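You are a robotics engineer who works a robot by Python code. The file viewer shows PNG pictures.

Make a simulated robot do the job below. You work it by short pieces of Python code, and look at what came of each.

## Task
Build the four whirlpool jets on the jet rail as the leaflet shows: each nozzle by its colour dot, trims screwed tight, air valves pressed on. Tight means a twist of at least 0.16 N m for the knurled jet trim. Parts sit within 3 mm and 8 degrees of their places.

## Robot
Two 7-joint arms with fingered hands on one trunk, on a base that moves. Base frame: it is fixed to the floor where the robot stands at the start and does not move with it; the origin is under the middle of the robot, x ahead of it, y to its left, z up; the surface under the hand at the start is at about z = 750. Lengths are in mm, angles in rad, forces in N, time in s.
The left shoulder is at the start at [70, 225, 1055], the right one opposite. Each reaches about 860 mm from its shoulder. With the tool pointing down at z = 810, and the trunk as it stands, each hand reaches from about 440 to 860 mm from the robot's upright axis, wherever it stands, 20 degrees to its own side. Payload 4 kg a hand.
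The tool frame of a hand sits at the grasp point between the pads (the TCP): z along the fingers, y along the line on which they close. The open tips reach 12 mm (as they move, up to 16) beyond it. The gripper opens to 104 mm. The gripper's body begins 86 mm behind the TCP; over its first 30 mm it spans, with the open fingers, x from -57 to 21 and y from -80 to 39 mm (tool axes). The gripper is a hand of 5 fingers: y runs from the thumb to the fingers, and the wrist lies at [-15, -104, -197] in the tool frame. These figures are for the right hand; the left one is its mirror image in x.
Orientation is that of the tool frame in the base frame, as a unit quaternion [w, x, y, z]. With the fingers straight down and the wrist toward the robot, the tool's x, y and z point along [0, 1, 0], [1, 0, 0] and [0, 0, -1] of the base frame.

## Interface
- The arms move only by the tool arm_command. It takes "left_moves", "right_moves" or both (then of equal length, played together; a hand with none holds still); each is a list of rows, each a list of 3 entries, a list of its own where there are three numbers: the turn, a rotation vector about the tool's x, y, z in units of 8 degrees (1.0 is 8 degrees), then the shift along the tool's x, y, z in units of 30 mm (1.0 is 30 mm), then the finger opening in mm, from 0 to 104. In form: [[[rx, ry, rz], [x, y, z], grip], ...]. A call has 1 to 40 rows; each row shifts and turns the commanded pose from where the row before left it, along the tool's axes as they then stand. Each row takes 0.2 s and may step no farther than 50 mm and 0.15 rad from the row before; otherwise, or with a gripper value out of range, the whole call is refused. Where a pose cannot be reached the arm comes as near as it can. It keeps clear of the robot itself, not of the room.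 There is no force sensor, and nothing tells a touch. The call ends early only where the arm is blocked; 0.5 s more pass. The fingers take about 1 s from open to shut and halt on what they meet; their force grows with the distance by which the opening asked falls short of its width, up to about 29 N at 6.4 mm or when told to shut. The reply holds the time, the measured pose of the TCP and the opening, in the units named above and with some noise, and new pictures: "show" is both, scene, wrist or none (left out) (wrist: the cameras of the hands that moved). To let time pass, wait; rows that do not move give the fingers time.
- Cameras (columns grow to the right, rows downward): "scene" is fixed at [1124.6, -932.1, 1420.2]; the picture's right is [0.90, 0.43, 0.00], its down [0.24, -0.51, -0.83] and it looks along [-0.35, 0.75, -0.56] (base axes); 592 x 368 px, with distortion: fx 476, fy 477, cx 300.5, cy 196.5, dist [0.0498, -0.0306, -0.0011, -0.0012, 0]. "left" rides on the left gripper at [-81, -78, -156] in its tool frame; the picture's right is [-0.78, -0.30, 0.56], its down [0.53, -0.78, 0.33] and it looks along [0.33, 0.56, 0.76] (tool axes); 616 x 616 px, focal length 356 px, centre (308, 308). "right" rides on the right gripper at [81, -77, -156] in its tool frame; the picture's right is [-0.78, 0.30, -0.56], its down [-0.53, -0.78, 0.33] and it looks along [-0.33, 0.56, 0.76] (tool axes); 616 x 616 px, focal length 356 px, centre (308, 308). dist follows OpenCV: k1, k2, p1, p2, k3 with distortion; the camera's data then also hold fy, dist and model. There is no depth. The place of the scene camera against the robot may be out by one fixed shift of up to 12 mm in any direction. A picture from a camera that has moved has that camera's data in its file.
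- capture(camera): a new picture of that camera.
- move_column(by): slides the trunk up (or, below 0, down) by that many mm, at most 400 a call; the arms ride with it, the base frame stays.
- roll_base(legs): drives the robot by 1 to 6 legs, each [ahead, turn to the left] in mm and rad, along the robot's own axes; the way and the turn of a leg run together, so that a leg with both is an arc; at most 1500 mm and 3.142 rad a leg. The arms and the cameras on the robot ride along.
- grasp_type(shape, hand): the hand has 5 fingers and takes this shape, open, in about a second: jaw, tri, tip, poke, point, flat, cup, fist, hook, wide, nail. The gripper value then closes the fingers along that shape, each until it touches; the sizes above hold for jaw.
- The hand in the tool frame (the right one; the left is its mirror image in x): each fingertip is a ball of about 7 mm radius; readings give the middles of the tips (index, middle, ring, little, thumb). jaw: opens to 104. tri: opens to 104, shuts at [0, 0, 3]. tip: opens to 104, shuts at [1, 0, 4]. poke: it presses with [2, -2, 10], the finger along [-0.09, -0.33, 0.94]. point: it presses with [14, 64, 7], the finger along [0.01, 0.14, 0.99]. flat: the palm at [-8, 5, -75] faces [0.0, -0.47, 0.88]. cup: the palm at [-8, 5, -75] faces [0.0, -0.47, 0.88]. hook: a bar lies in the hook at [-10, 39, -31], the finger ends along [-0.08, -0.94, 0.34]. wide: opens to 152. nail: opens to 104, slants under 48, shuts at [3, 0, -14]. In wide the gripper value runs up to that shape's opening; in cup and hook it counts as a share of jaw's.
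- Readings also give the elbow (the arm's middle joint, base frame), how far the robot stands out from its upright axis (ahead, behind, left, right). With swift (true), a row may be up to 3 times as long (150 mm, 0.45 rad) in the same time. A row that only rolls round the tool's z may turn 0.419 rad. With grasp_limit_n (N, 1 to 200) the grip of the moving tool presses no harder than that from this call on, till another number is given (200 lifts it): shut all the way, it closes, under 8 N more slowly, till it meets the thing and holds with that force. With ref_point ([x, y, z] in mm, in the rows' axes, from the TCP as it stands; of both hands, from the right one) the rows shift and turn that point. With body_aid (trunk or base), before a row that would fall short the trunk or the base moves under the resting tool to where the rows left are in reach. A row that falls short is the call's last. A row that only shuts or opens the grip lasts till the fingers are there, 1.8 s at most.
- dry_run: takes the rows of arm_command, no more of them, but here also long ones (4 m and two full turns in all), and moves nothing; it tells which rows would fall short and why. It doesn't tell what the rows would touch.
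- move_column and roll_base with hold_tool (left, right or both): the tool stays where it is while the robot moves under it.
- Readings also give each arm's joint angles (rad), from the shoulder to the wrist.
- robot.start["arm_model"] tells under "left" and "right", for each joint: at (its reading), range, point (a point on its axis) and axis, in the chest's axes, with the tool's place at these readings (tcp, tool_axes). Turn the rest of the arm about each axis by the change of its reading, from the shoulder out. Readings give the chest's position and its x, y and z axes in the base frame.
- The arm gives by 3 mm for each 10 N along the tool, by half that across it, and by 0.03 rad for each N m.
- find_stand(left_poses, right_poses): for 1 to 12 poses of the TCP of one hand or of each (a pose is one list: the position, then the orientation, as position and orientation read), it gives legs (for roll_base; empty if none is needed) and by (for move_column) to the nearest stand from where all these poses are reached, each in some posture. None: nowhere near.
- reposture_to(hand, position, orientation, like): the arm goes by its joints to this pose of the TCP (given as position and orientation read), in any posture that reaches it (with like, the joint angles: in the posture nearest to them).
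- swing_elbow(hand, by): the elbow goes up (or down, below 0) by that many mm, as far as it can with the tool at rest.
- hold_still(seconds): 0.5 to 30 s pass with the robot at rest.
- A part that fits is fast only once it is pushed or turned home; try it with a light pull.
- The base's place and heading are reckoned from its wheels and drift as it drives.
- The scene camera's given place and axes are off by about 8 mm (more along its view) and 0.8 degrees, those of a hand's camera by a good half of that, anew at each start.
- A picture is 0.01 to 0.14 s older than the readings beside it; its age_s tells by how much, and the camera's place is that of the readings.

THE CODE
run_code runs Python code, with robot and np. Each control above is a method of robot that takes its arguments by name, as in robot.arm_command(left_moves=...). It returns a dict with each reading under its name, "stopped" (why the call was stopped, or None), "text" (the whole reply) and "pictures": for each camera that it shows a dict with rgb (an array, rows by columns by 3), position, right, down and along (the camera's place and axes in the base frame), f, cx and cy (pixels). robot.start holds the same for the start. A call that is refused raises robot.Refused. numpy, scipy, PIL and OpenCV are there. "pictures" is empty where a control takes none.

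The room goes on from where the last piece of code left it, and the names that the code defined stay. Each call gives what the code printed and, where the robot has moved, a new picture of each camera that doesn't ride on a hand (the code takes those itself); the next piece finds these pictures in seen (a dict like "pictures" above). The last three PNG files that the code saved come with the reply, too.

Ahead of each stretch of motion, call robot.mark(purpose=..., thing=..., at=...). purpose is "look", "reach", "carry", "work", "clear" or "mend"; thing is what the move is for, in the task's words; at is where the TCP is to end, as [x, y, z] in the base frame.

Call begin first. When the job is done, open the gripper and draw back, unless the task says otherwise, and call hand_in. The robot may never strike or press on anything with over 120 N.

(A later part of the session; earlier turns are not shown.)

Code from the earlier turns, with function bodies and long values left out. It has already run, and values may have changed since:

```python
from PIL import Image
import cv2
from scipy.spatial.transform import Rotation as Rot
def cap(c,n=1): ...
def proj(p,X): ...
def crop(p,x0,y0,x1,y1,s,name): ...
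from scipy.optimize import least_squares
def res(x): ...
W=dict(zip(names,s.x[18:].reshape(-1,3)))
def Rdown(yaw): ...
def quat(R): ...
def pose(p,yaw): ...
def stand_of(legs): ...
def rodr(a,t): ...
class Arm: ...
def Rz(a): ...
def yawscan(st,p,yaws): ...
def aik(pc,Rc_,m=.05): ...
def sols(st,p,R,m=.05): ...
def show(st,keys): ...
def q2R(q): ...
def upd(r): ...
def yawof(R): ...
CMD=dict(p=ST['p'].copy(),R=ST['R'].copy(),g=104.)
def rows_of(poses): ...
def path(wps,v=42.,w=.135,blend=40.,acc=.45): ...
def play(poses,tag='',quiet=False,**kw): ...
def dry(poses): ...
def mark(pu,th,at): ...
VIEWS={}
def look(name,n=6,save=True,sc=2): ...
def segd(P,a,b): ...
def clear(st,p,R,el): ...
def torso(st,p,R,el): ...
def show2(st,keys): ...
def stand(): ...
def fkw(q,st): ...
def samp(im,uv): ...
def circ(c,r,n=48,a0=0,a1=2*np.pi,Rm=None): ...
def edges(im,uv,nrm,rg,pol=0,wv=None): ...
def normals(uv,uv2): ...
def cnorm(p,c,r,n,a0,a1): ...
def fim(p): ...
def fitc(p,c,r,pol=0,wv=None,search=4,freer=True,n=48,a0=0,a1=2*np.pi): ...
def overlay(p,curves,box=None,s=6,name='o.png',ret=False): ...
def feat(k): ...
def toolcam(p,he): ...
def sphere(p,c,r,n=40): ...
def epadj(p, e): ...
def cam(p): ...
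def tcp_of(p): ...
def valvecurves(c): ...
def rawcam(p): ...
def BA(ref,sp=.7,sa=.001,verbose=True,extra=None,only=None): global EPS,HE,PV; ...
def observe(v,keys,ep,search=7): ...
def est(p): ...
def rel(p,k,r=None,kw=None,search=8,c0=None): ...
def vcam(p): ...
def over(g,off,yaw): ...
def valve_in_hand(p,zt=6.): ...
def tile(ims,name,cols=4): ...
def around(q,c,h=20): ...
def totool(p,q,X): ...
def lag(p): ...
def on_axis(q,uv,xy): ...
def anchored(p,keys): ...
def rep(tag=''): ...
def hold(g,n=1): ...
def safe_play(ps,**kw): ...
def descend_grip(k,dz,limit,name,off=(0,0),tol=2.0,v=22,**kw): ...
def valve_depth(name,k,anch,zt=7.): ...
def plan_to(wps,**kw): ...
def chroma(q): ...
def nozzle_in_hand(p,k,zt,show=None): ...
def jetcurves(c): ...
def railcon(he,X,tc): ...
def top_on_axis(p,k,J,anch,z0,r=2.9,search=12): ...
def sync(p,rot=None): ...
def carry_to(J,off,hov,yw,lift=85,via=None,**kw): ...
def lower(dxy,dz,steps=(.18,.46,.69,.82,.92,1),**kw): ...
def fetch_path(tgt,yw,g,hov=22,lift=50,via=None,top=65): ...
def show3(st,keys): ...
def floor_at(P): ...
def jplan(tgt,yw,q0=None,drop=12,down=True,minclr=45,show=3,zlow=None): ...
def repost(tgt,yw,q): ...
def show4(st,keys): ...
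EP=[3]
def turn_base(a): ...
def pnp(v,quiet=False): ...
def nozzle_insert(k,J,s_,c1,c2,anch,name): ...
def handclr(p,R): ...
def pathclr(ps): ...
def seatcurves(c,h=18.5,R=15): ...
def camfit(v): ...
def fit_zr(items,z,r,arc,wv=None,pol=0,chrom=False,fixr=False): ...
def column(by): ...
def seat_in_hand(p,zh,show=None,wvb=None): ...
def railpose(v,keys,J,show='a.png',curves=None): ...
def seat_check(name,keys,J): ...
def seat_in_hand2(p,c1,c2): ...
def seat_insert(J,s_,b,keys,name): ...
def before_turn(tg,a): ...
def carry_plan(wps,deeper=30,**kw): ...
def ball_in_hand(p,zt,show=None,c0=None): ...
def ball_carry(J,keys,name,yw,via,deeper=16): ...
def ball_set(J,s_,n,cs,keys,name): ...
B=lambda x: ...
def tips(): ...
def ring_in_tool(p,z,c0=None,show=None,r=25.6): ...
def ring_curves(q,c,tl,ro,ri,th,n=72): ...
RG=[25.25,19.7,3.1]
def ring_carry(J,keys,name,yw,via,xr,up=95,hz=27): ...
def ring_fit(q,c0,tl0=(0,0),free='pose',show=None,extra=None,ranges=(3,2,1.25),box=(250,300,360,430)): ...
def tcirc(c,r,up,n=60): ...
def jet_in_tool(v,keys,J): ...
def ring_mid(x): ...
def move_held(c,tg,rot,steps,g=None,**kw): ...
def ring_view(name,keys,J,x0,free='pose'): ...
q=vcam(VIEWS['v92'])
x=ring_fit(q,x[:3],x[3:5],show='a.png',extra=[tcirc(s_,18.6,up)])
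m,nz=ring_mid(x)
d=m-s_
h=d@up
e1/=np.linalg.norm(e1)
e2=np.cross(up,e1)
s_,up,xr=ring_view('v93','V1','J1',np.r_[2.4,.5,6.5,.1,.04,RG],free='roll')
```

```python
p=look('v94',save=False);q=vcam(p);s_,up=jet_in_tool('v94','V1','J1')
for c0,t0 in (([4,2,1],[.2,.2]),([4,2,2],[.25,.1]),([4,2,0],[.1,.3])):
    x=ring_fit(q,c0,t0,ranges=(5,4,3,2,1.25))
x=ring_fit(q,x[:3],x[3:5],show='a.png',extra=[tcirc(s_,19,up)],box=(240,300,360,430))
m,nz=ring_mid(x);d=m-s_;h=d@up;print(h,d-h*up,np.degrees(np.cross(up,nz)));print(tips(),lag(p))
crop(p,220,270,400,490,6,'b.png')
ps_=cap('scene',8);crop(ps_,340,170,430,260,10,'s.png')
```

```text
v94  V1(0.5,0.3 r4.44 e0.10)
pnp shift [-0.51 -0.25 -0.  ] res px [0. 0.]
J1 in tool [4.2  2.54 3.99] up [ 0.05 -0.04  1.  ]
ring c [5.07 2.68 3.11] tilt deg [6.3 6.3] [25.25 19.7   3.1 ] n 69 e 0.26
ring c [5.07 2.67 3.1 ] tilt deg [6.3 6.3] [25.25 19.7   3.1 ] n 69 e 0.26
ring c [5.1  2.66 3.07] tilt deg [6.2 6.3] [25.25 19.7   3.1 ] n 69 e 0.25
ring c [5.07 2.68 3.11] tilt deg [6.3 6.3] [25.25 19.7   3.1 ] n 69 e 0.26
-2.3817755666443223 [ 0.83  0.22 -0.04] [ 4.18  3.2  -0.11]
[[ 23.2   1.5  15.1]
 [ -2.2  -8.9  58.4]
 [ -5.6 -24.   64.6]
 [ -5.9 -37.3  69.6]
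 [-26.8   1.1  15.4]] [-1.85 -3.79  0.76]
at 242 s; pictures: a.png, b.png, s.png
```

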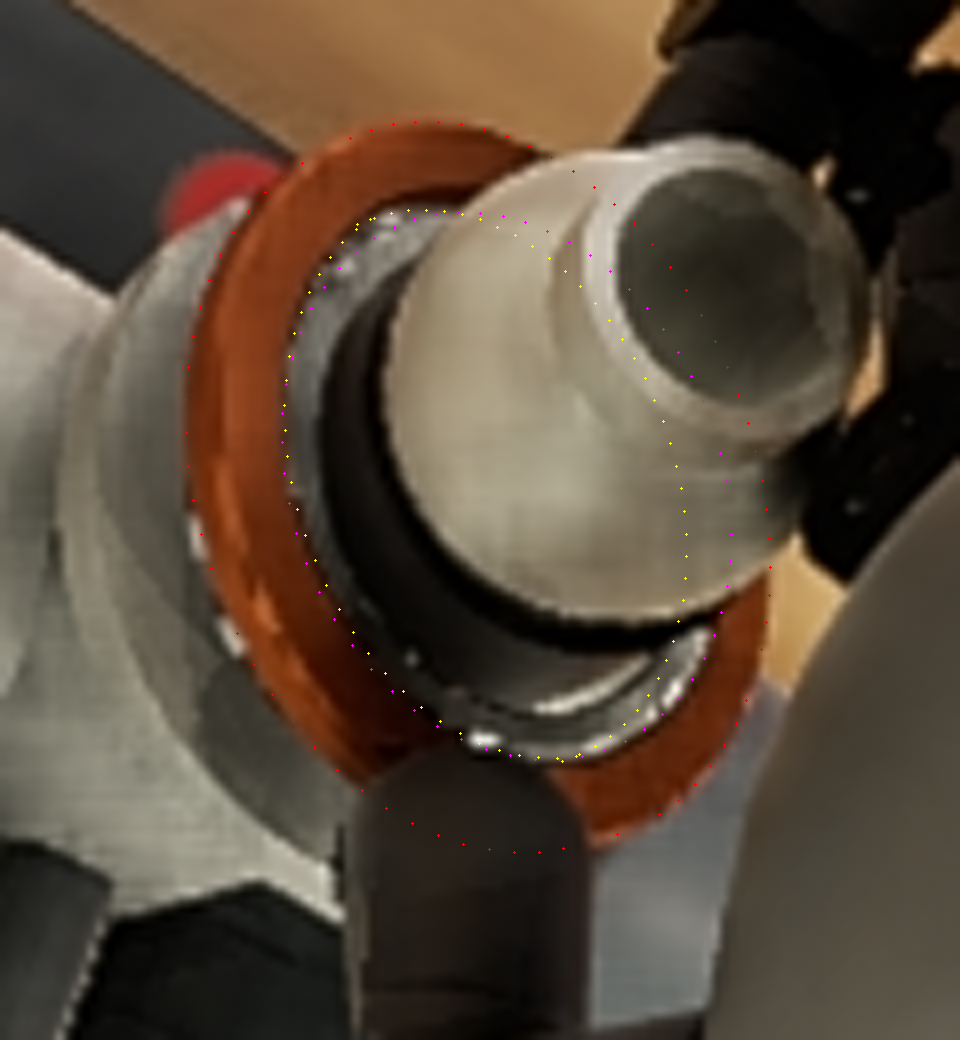

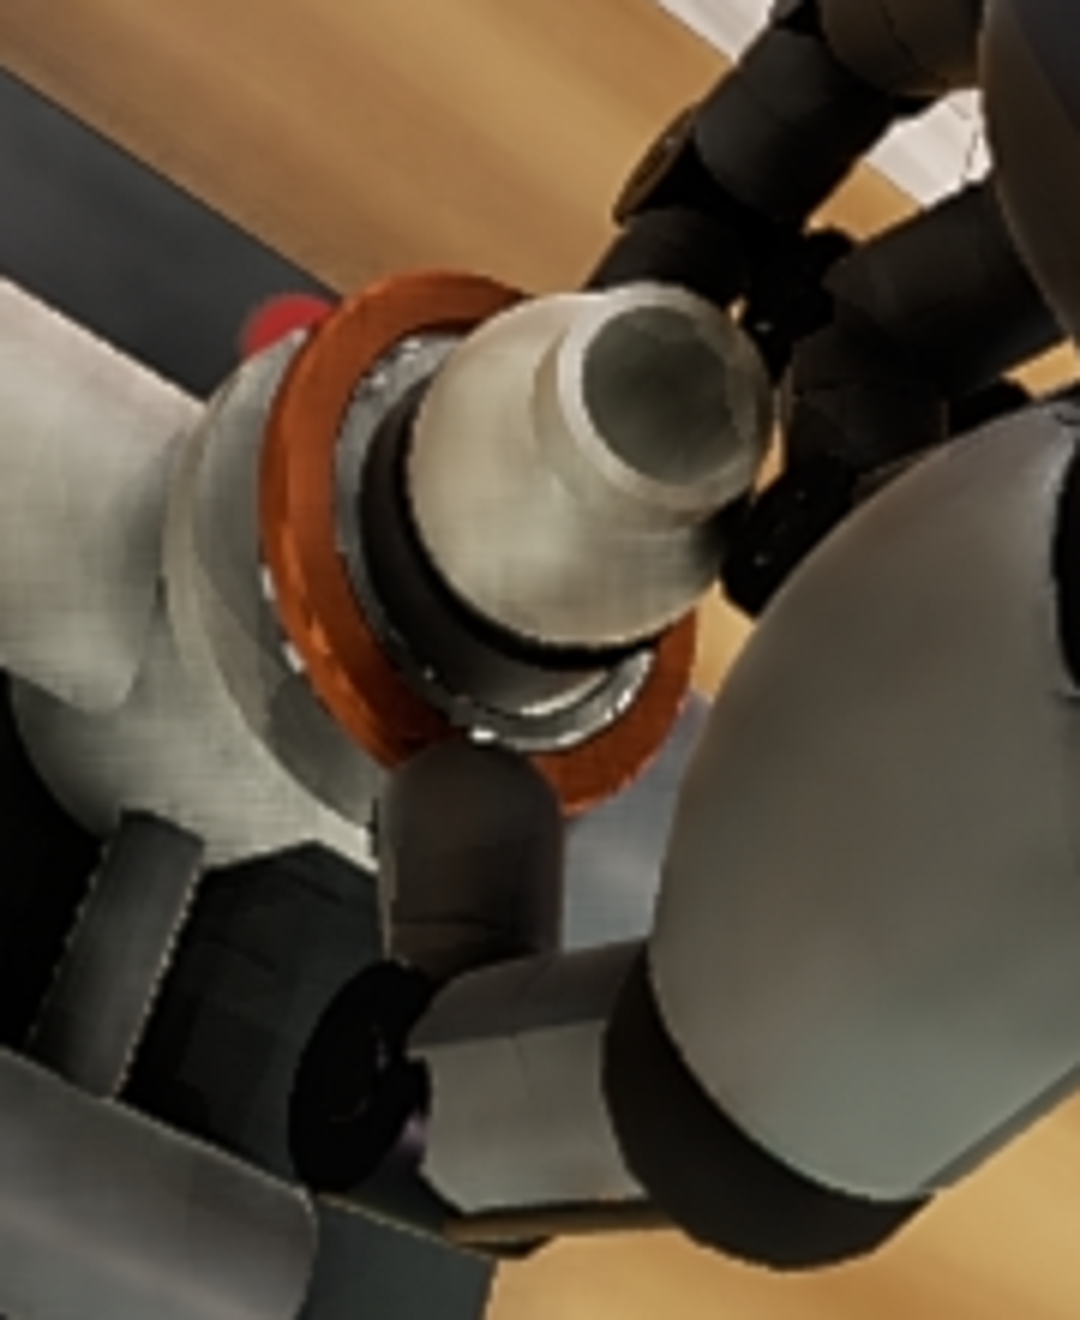

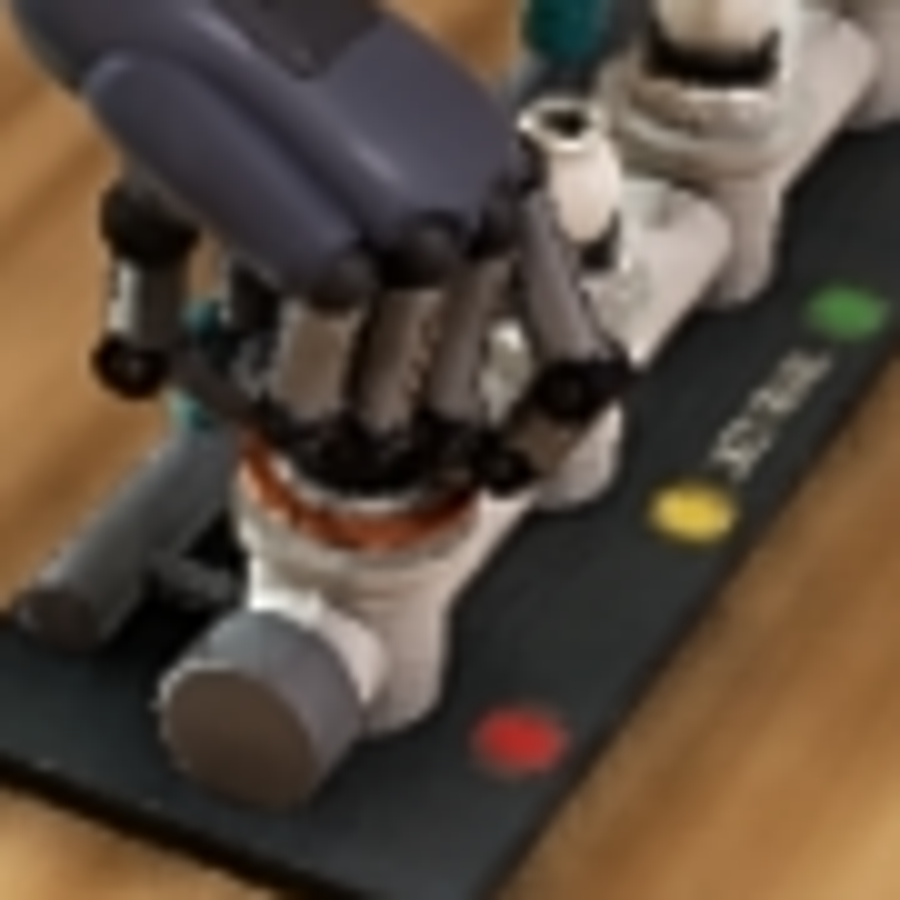

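```python
xr=x
mark('clear','orange gasket',CMD['p']+[0,0,40])
play(hold(52,2),quiet=True)
p=look('v95',save=False);q=vcam(p);s_,up=jet_in_tool('v95','V1','J1');print(tips(),lag(p))
crop(p,220,270,400,490,6,'a.png')
ps_=cap('scene',8);crop(ps_,340,170,430,260,10,'s.png')
```

```text
v95  V1(-0.3,1.2 r4.46 e0.11)
pnp shift [ 0.34 -1.18  0.04] res px [0. 0.]
J1 in tool [3.35 1.15 5.29] up [ 0.05 -0.04  1.  ]
[[ 32.6   0.2  11.6]
 [ -3.4  -9.3  46.3]
 [ -7.1 -24.6  55.8]
 [ -8.3 -35.6  61.4]
 [-34.1   0.2  12.7]] [-1.6  -1.67 -0.57]
at 245 s; pictures: scene, a.png, s.png
```

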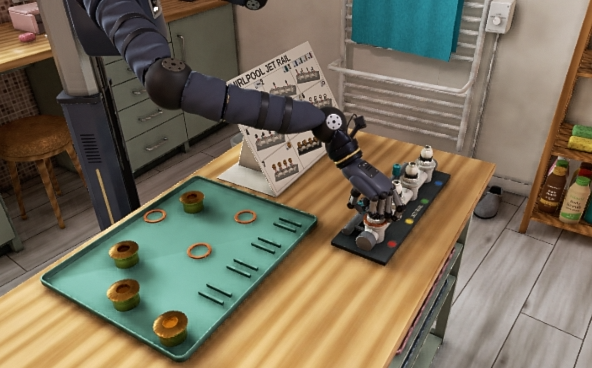

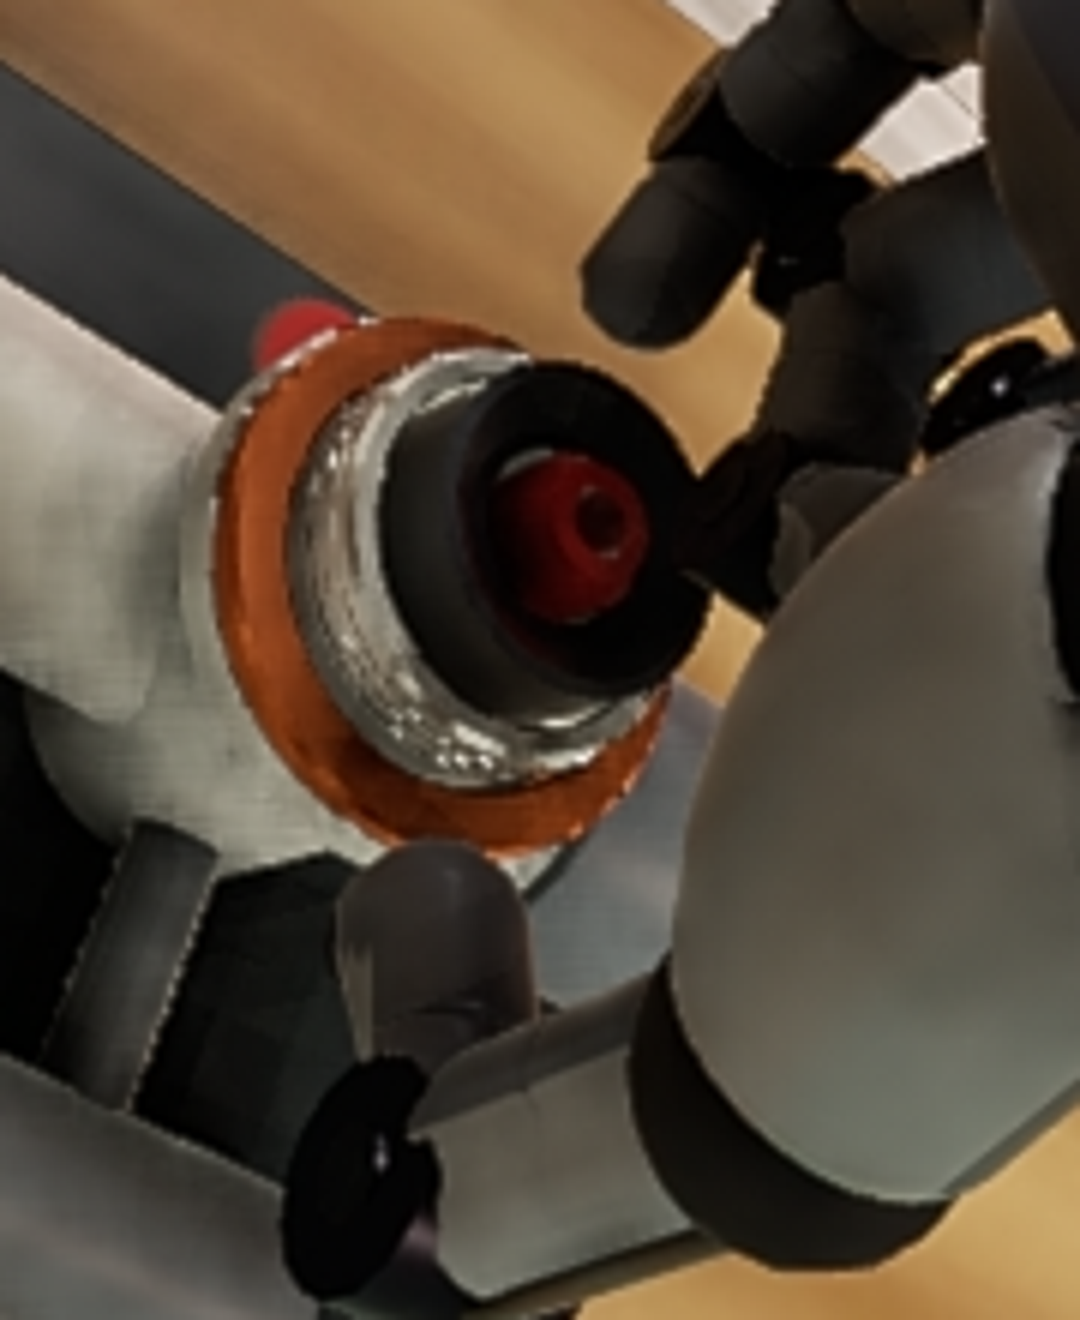

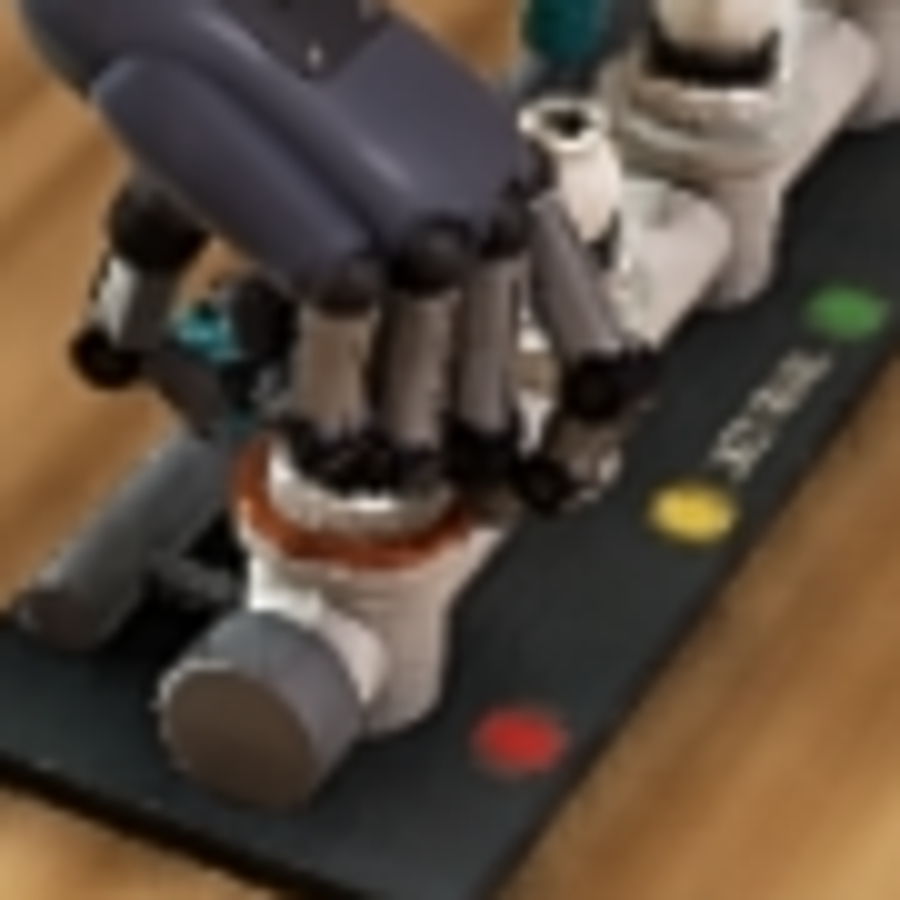

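```python
p=look('v96')
ps_=cap('scene',8);Image.fromarray(ps_['rgb']).resize((592*3,368*3),Image.BICUBIC).save('s.png')
pl=cap('left',4);Image.fromarray(pl['rgb']).resize((1232,1232),Image.BICUBIC).save('l.png')
```

```text
at 245 s; pictures: w.png, s.png, l.png
```

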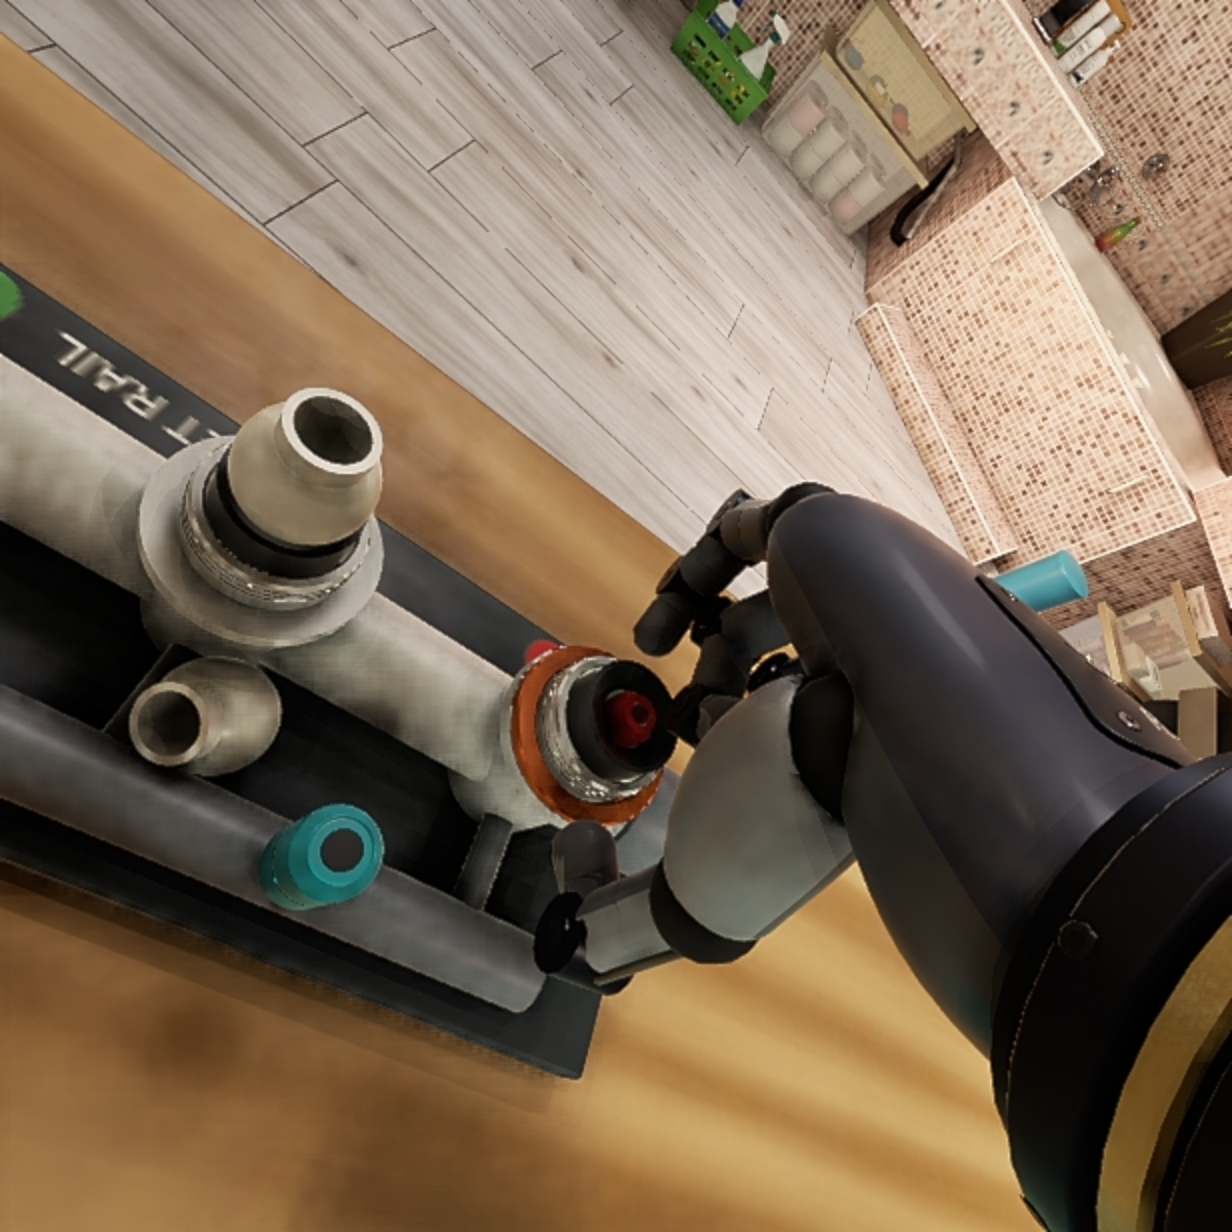

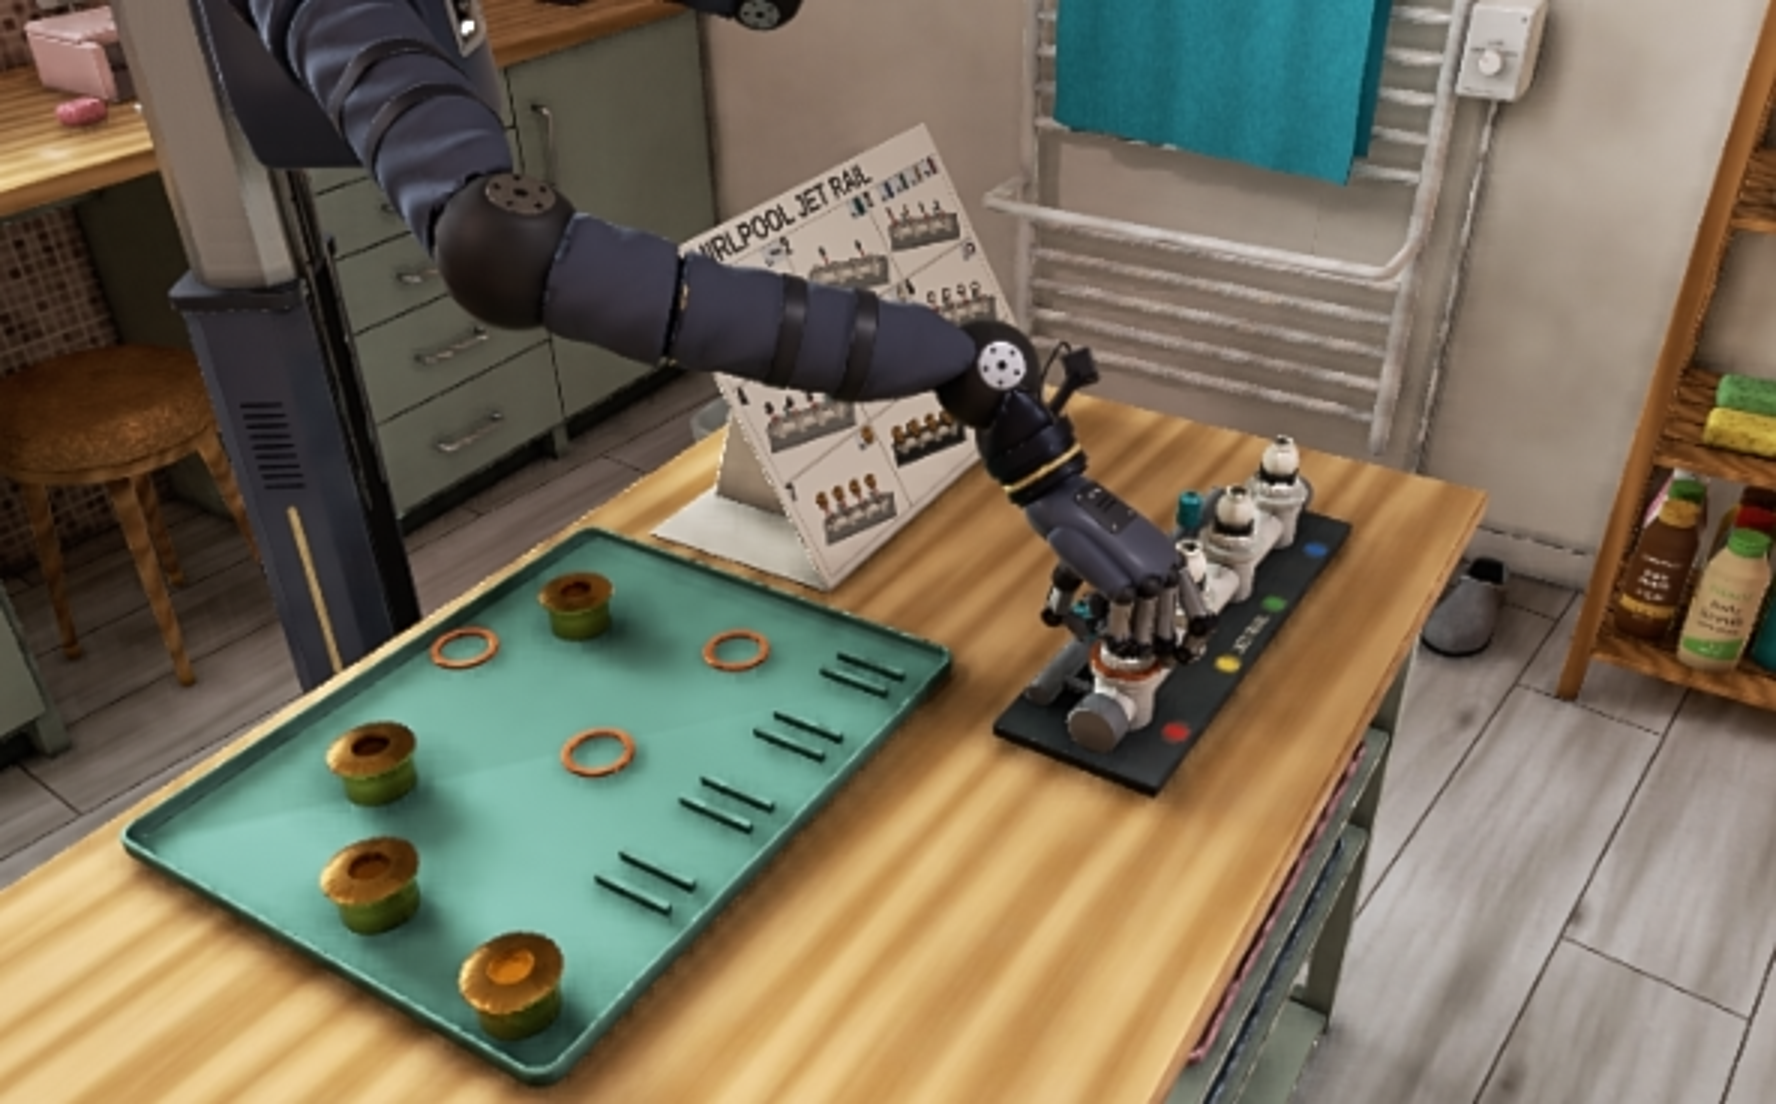

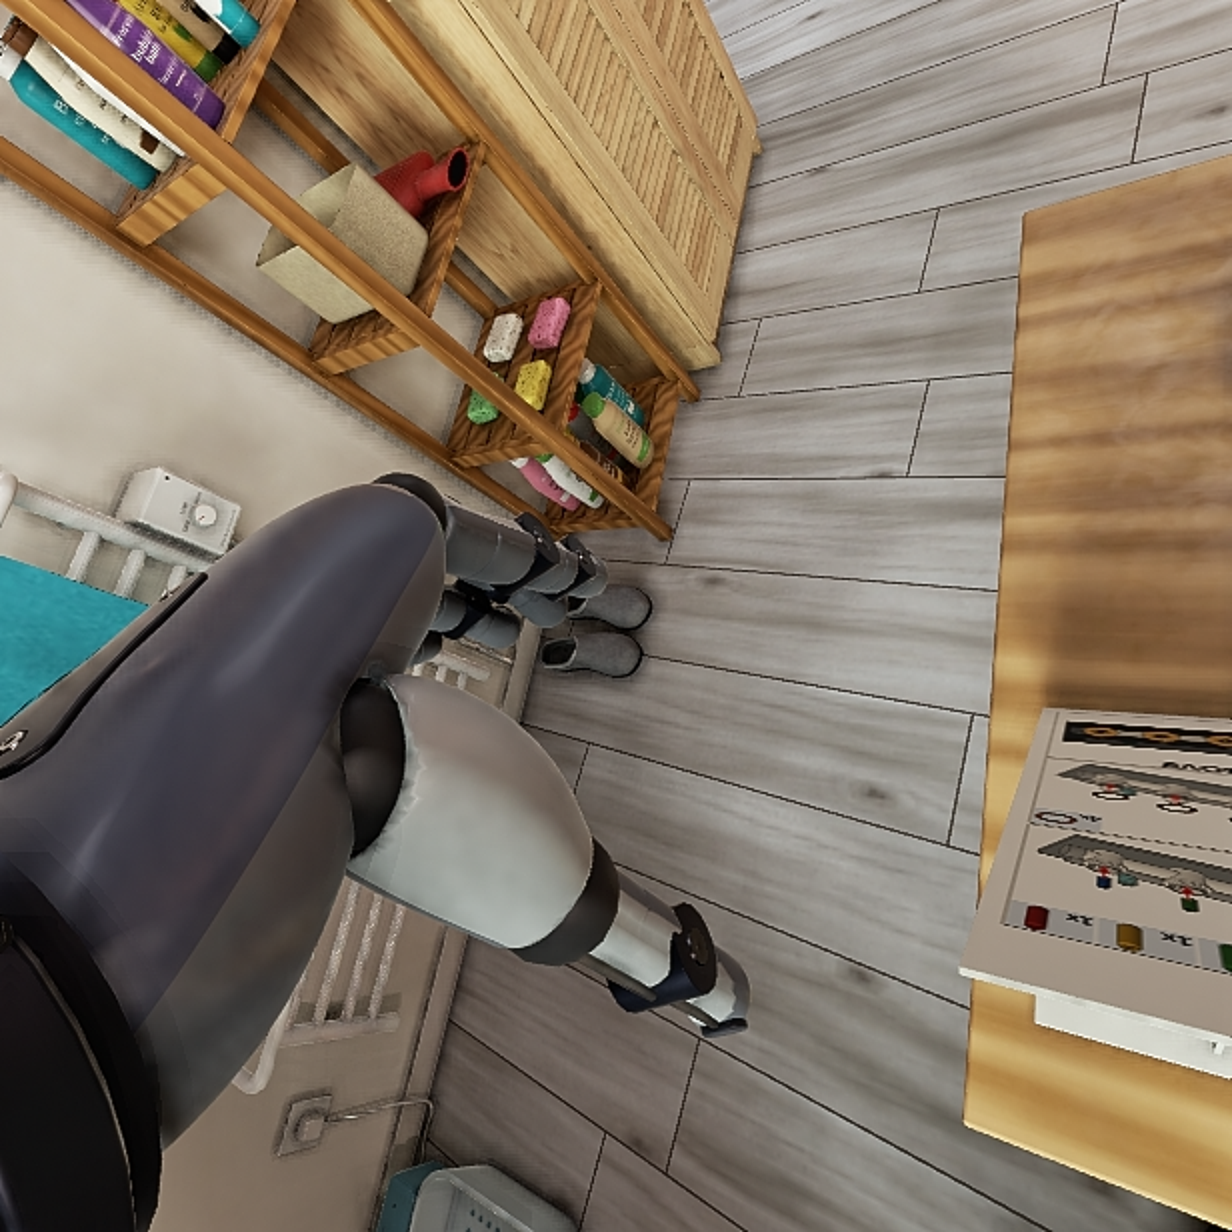

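```python
observe('v96','V1',EP[0],search=6);q=pnp('v96');Q96=q
uJ=(W['J4']-W['J1'])*[1,1,0];uJ/=np.linalg.norm(uJ);vJ=np.cross([0,0,1],uJ);RM=np.c_[uJ,vJ,[0,0,1]];O2=W['J2']*[1,1,0]
r2w=lambda x:O2+np.array(x,float)@RM.T
w2r=lambda x:(np.array(x,float)-O2)@RM
crop(VIEWS['v96'],40,300,200,420,8,'a.png')
g=dict(VIEWS['v96']);g['rgb']=np.clip(255*(g['rgb']/255.)**.55,0,255).astype(np.uint8);crop(g,0,280,330,560,4,'b.png')
print(w2r(q['position']),w2r(W['V1']),uJ,vJ)
print(list(VIEWS))
```

```text
v96  V1(-0.3,1.2 r4.46 e0.11)
pnp shift [ 0.35 -1.18  0.04] res px [0. 0.]
[ -9.22  91.78 969.54] [-48.1   55.91 810.04] [ 0.14  0.99 -0.  ] [-0.99  0.14  0.  ]
['v1', 'v2', 'v3', 'v4', 'v5', 'v0', 'v6', 'v6b', 'v7', 'v8', 'v9', 'v10', 'v11', 'v12', 'v13', 'v14', 'v15', 'v16', 'v17', 'v18a', 'v18b', 'v19', 'v20', 'v21', 'v22', 'v23', 'v24', 'v25a', 'v25b', 'v26', 'v27', 'v28', 'v29', 'v30a', 'v30b', 'v31', 'v32a', 'v32b', 'turn4', 'v33', 'v34a', 'v34b', 'v35', 'v36a', 'v36b', 'v37', 'v38a', 'v38b', 'v39', 'v40a', 'v41', 'v42', 'v43', 'col', 'v44', 'v45a', 'v45b', 'v46', 'v47', 'v48', 'v49', 'v50a', 'v50b', 'v51', 'v52a', 'v52b', 'v53', 'v54a', 'v54b', 'turn5', 'v55', 'v56', 'v57', 'v58', 'v59', 'v60a', 'v60b', 'v61', 'v62a', 'v62b', 'v63', 'v64a', 'v64b', 'v65', 'v66a', 'v66b', 'v67', 'v68', 'v69a', 'v69b', 'v70', 'v71', 'v71b', 'v72a', 'v72b', 'v73', 'v74a', 'v74b', 'v75', 'v76a', 'v76b', 'v77', 'v78a', 'v78b', 'turn6', 'v79', 'v80a', 'v80b', 'v81', 'v82a', 'v82b', 'v83', 'v84', 'v85', 'v86', 'v87', 'v88', 'v89', 'v90', 'v91', 'v92', 'v93', 'v94', 'v95', 'v96']
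at 245 s; pictures: a.png, b.png
```

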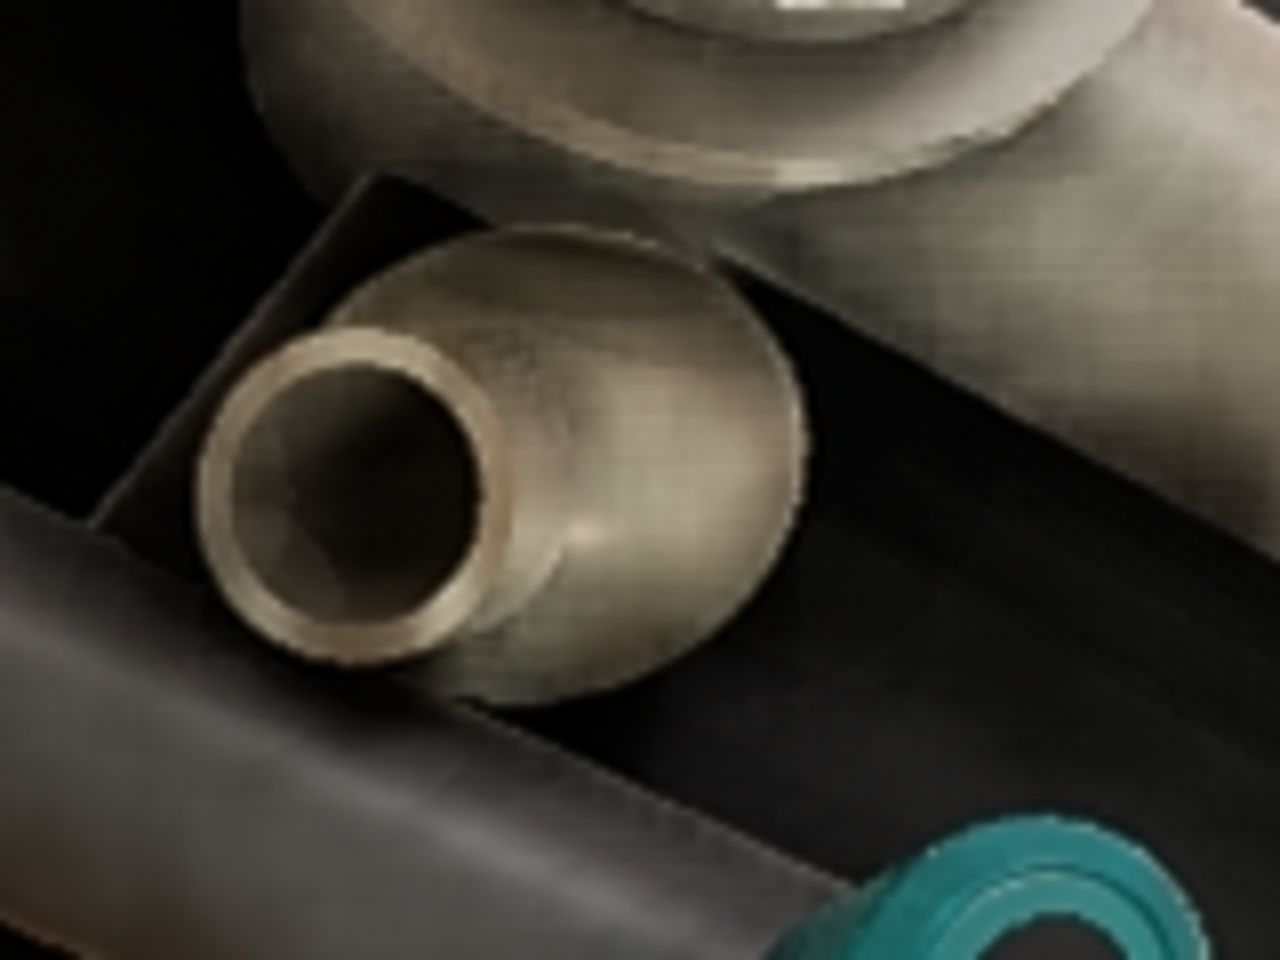

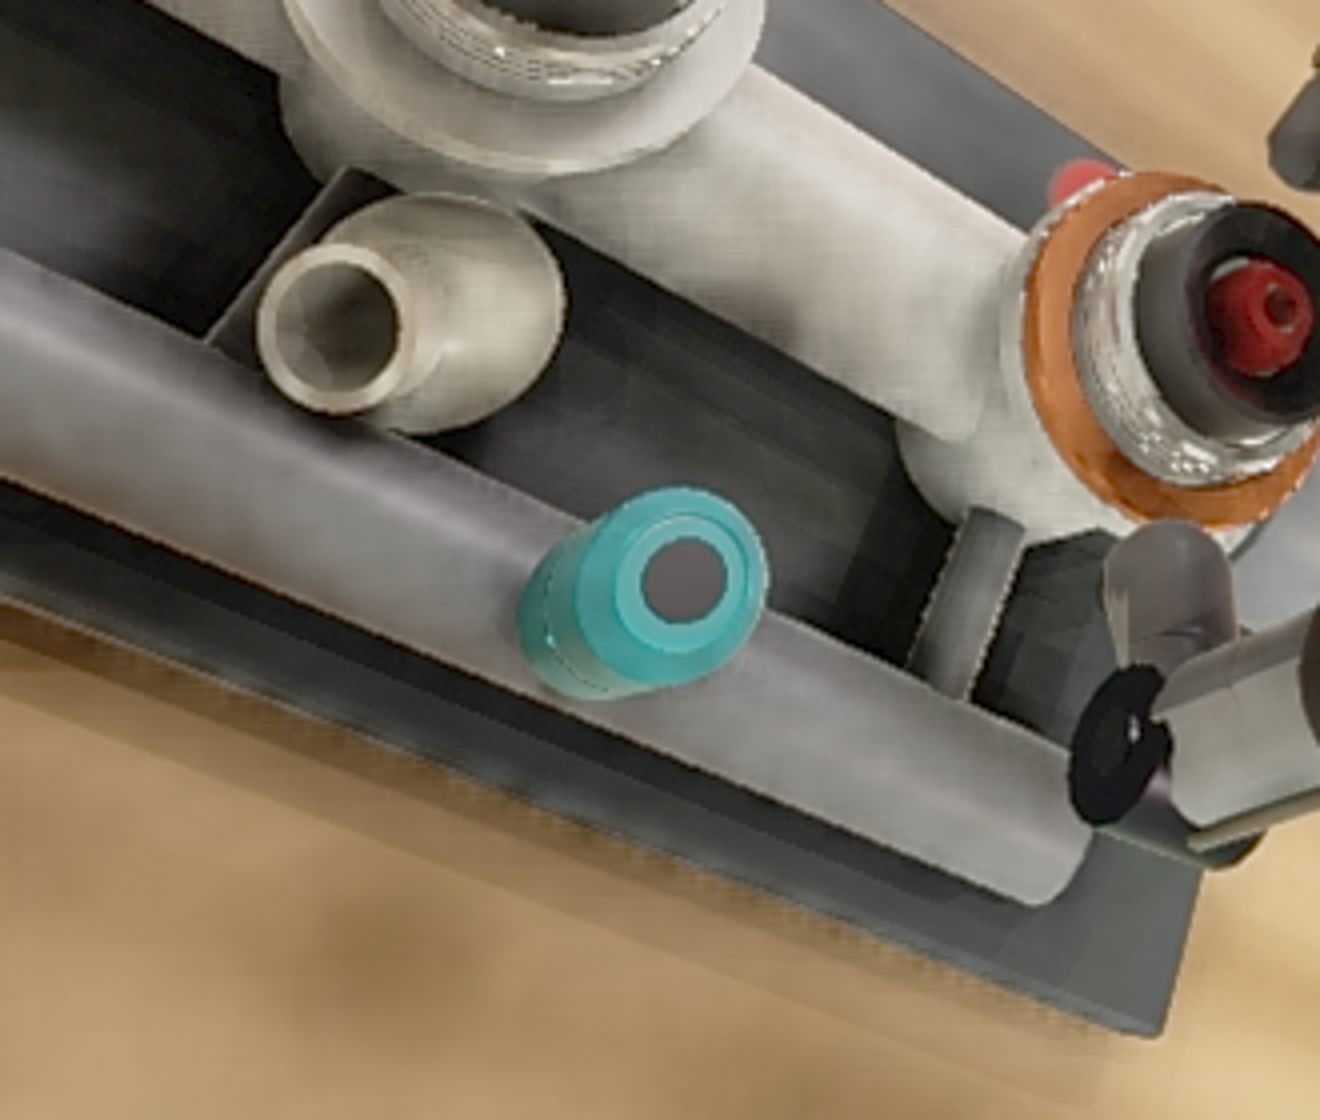

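```python
def axis_of(t): return Rot.from_rotvec([t[0],t[1],0]).as_matrix()[:,2]
def ball_curves(q,x,n=120):
    a=axis_of(x[3:5]);c=x[:3];return [sphere(q,c,14.7,n),tcirc(c+16*a,x[5] if len(x)>5 else 9.4,a,n),tcirc(c+16*a,7.3,a,n)]
def d2curve(P,U):
    A=U;Bv=np.roll(U,-1,0)-U;t=np.clip(((P[:,None]-A)*Bv).sum(-1)/(Bv*Bv).sum(-1),0,1);D=P[:,None]-(A+t[...,None]*Bv);dd=np.linalg.norm(D,axis=-1);i=dd.argmin(1)
    return dd[np.arange(len(P)),i]*np.sign((D[np.arange(len(P)),i]*(P-U.mean(0))).sum(1))
Z=lambda P:(np.array(P,float)+.5)/8+[40,300]
PS=[Z([(335,322),(420,262),(490,232),(560,223),(650,238),(720,270),(775,335),(808,440),(795,520),(750,600),(690,655),(620,690),(540,706)]),
    Z([(196,495),(210,420),(270,350),(360,325),(450,355),(505,440),(510,510),(480,595),(420,650),(350,664),(270,640),(215,570)]),
    Z([(231,495),(255,415),(300,375),(360,361),(430,385),(475,450),(482,500),(460,570),(410,612),(350,625),(280,600),(240,545)])]
q=Q96
for t0 in ((-.3,-.5),(.3,.3),(-.6,0),(0,-.7)):
    x0=np.r_[r2w([-15,33,777]),t0,9.4]
    s=least_squares(lambda x:np.concatenate([d2curve(P,proj(q,C)) for P,C in zip(PS,ball_curves(q,x))]),x0,x_scale=[1,1,1,.05,.05,1])
    a=axis_of(s.x[3:5]);print(w2r(s.x[:3]),'axis(rail)',a@RM,'tilt %.1f'%np.degrees(np.arccos(a[2])),s.x[5],'rms %.2f'%np.sqrt((s.fun**2).mean()))
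xb=s.x
overlay(q,ball_curves(q,xb,48),box=[40,300,200,420],s=8,name='a.png')
# other views of the pipes
tile([cv2.resize(np.clip(255*(VIEWS[v]['rgb']/255.)**.6,0,255).astype(np.uint8),None,fx=1.3,fy=1.3) for v in('v68','v77')],'b.png')
```

```text
[-13.2   33.11 776.7 ] axis(rail) [0.46 0.59 0.67] tilt 48.3 9.460314271644512 rms 0.39
[-13.2   33.11 776.7 ] axis(rail) [0.46 0.59 0.67] tilt 48.3 9.46031429262526 rms 0.39
[-13.2   33.11 776.7 ] axis(rail) [0.46 0.59 0.67] tilt 48.3 9.460314320063507 rms 0.39
[-13.2   33.11 776.7 ] axis(rail) [0.46 0.59 0.67] tilt 48.3 9.460314280928559 rms 0.39
at 245 s; pictures: a.png, b.png
```

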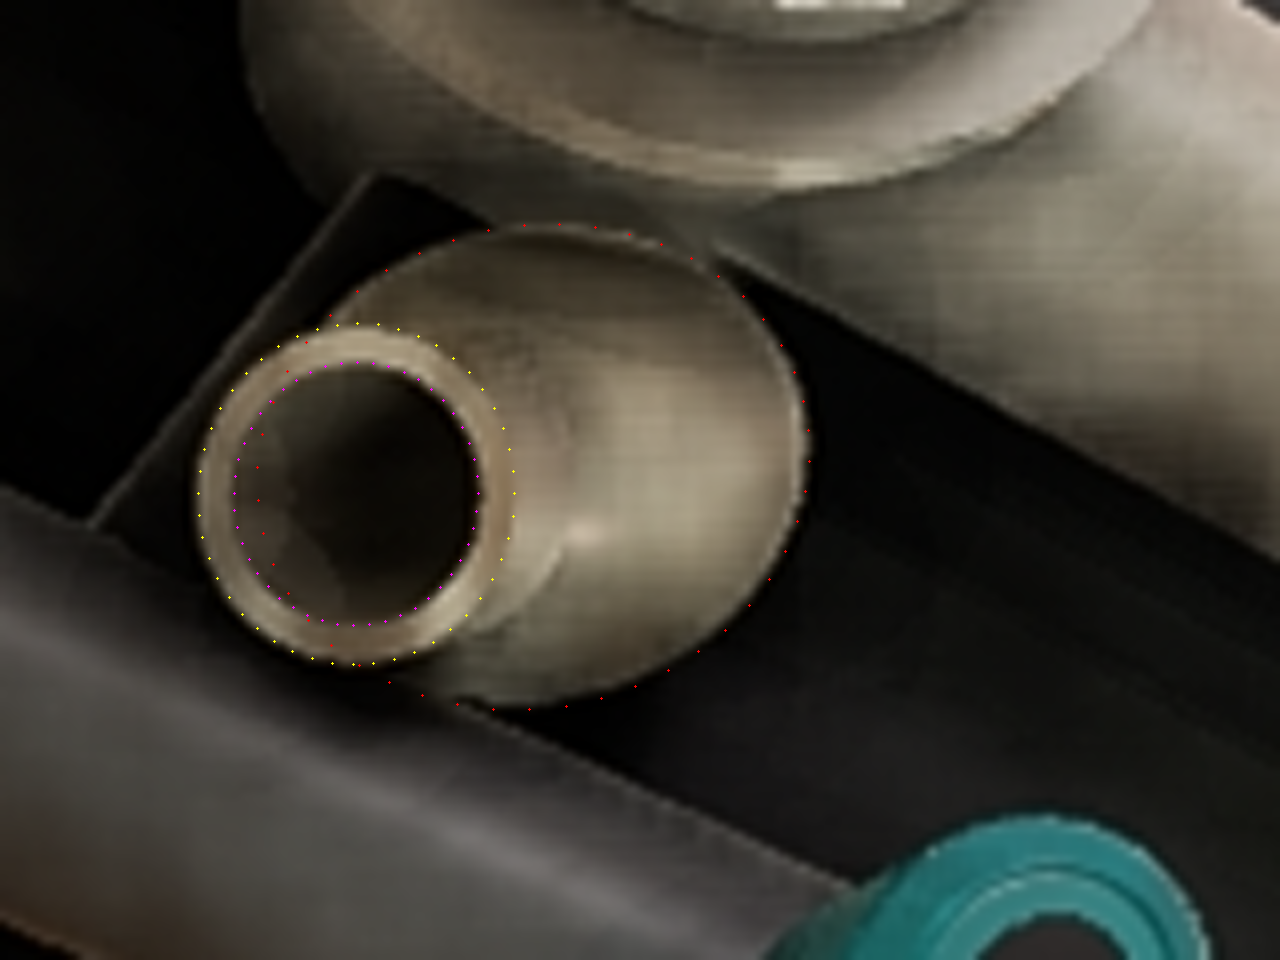

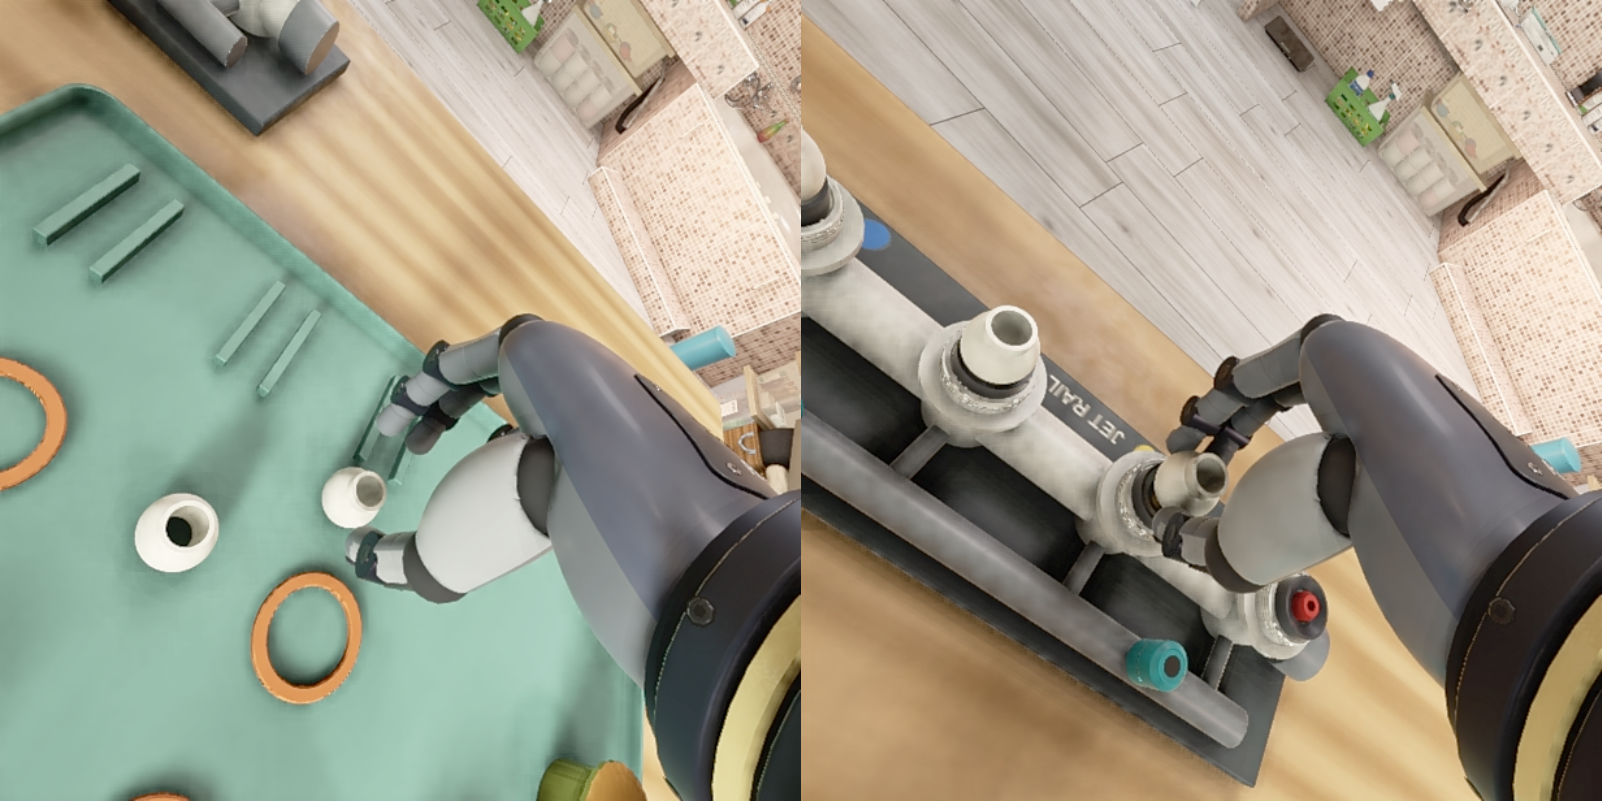

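```python
def ray(q,uv):
    uv=np.atleast_2d(uv);d=((uv[:,0]-q['cx'])/q['f'])[:,None]*q['right']+((uv[:,1]-q['cy'])/q['f'])[:,None]*q['down']+q['along'];return d/np.linalg.norm(d,axis=1)[:,None]
def cyl_res(q,uv,a,dv,r):
    D=ray(q,uv);n=np.cross(D,dv);n/=np.linalg.norm(n,axis=1)[:,None];return np.abs(((a-q['position'])*n).sum(1))-r
Z4=lambda P:(np.array(P,float)+.5)/4+[0,280]
q=Q96
air=Z4([(0,250),(210,347),(420,440),(590,522),(770,612),(910,668),(1065,745),(0,478),(520,688),(1030,905)])
s=least_squares(lambda x:cyl_res(q,air,r2w([0,55.9,x[0]]),uJ,x[1]),[775,8]);print('air',s.x,s.fun.round(1))
lk=Z4([(968,510),(910,668),(1025,535),(972,700)])
s=least_squares(lambda x:cyl_res(q,lk,r2w([-96.1,0,x[0]]),vJ,x[1]),[775,4]);print('link',s.x,s.fun.round(1))
mp=Z4([(525,210),(900,415),(755,65),(1020,235)])
s=least_squares(lambda x:cyl_res(q,mp,r2w([0,0,x[0]]),uJ,x[1]),[780,14]);print('main',s.x,s.fun.round(1))
cs_=[tcirc(r2w([0,0,z]),r,[0,0,1],90) for r,z in((26,809),(26,806),(21,761),(21,780))]+[tcirc(r2w([-48.1,55.9,z]),r,[0,0,1],40) for r,z in((9.5,805),(9.5,788))]
g=dict(q);g['rgb']=np.clip(255*(q['rgb']/255.)**.55,0,255).astype(np.uint8)
overlay(g,cs_,box=[30,200,260,480],s=5,name='a.png')
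```

```text
air [769.66  10.13] [-0.8 -0.5  0.2  0.1 -0.4  0.9  0.5  0.5 -0.3 -0.1]
link [772.54   4.79] [ 0.4 -0.3 -0.5  0.5]
main [779.77  16.  ] [ 0.2 -0.2  0.1 -0.1]
at 245 s; pictures: a.png
```

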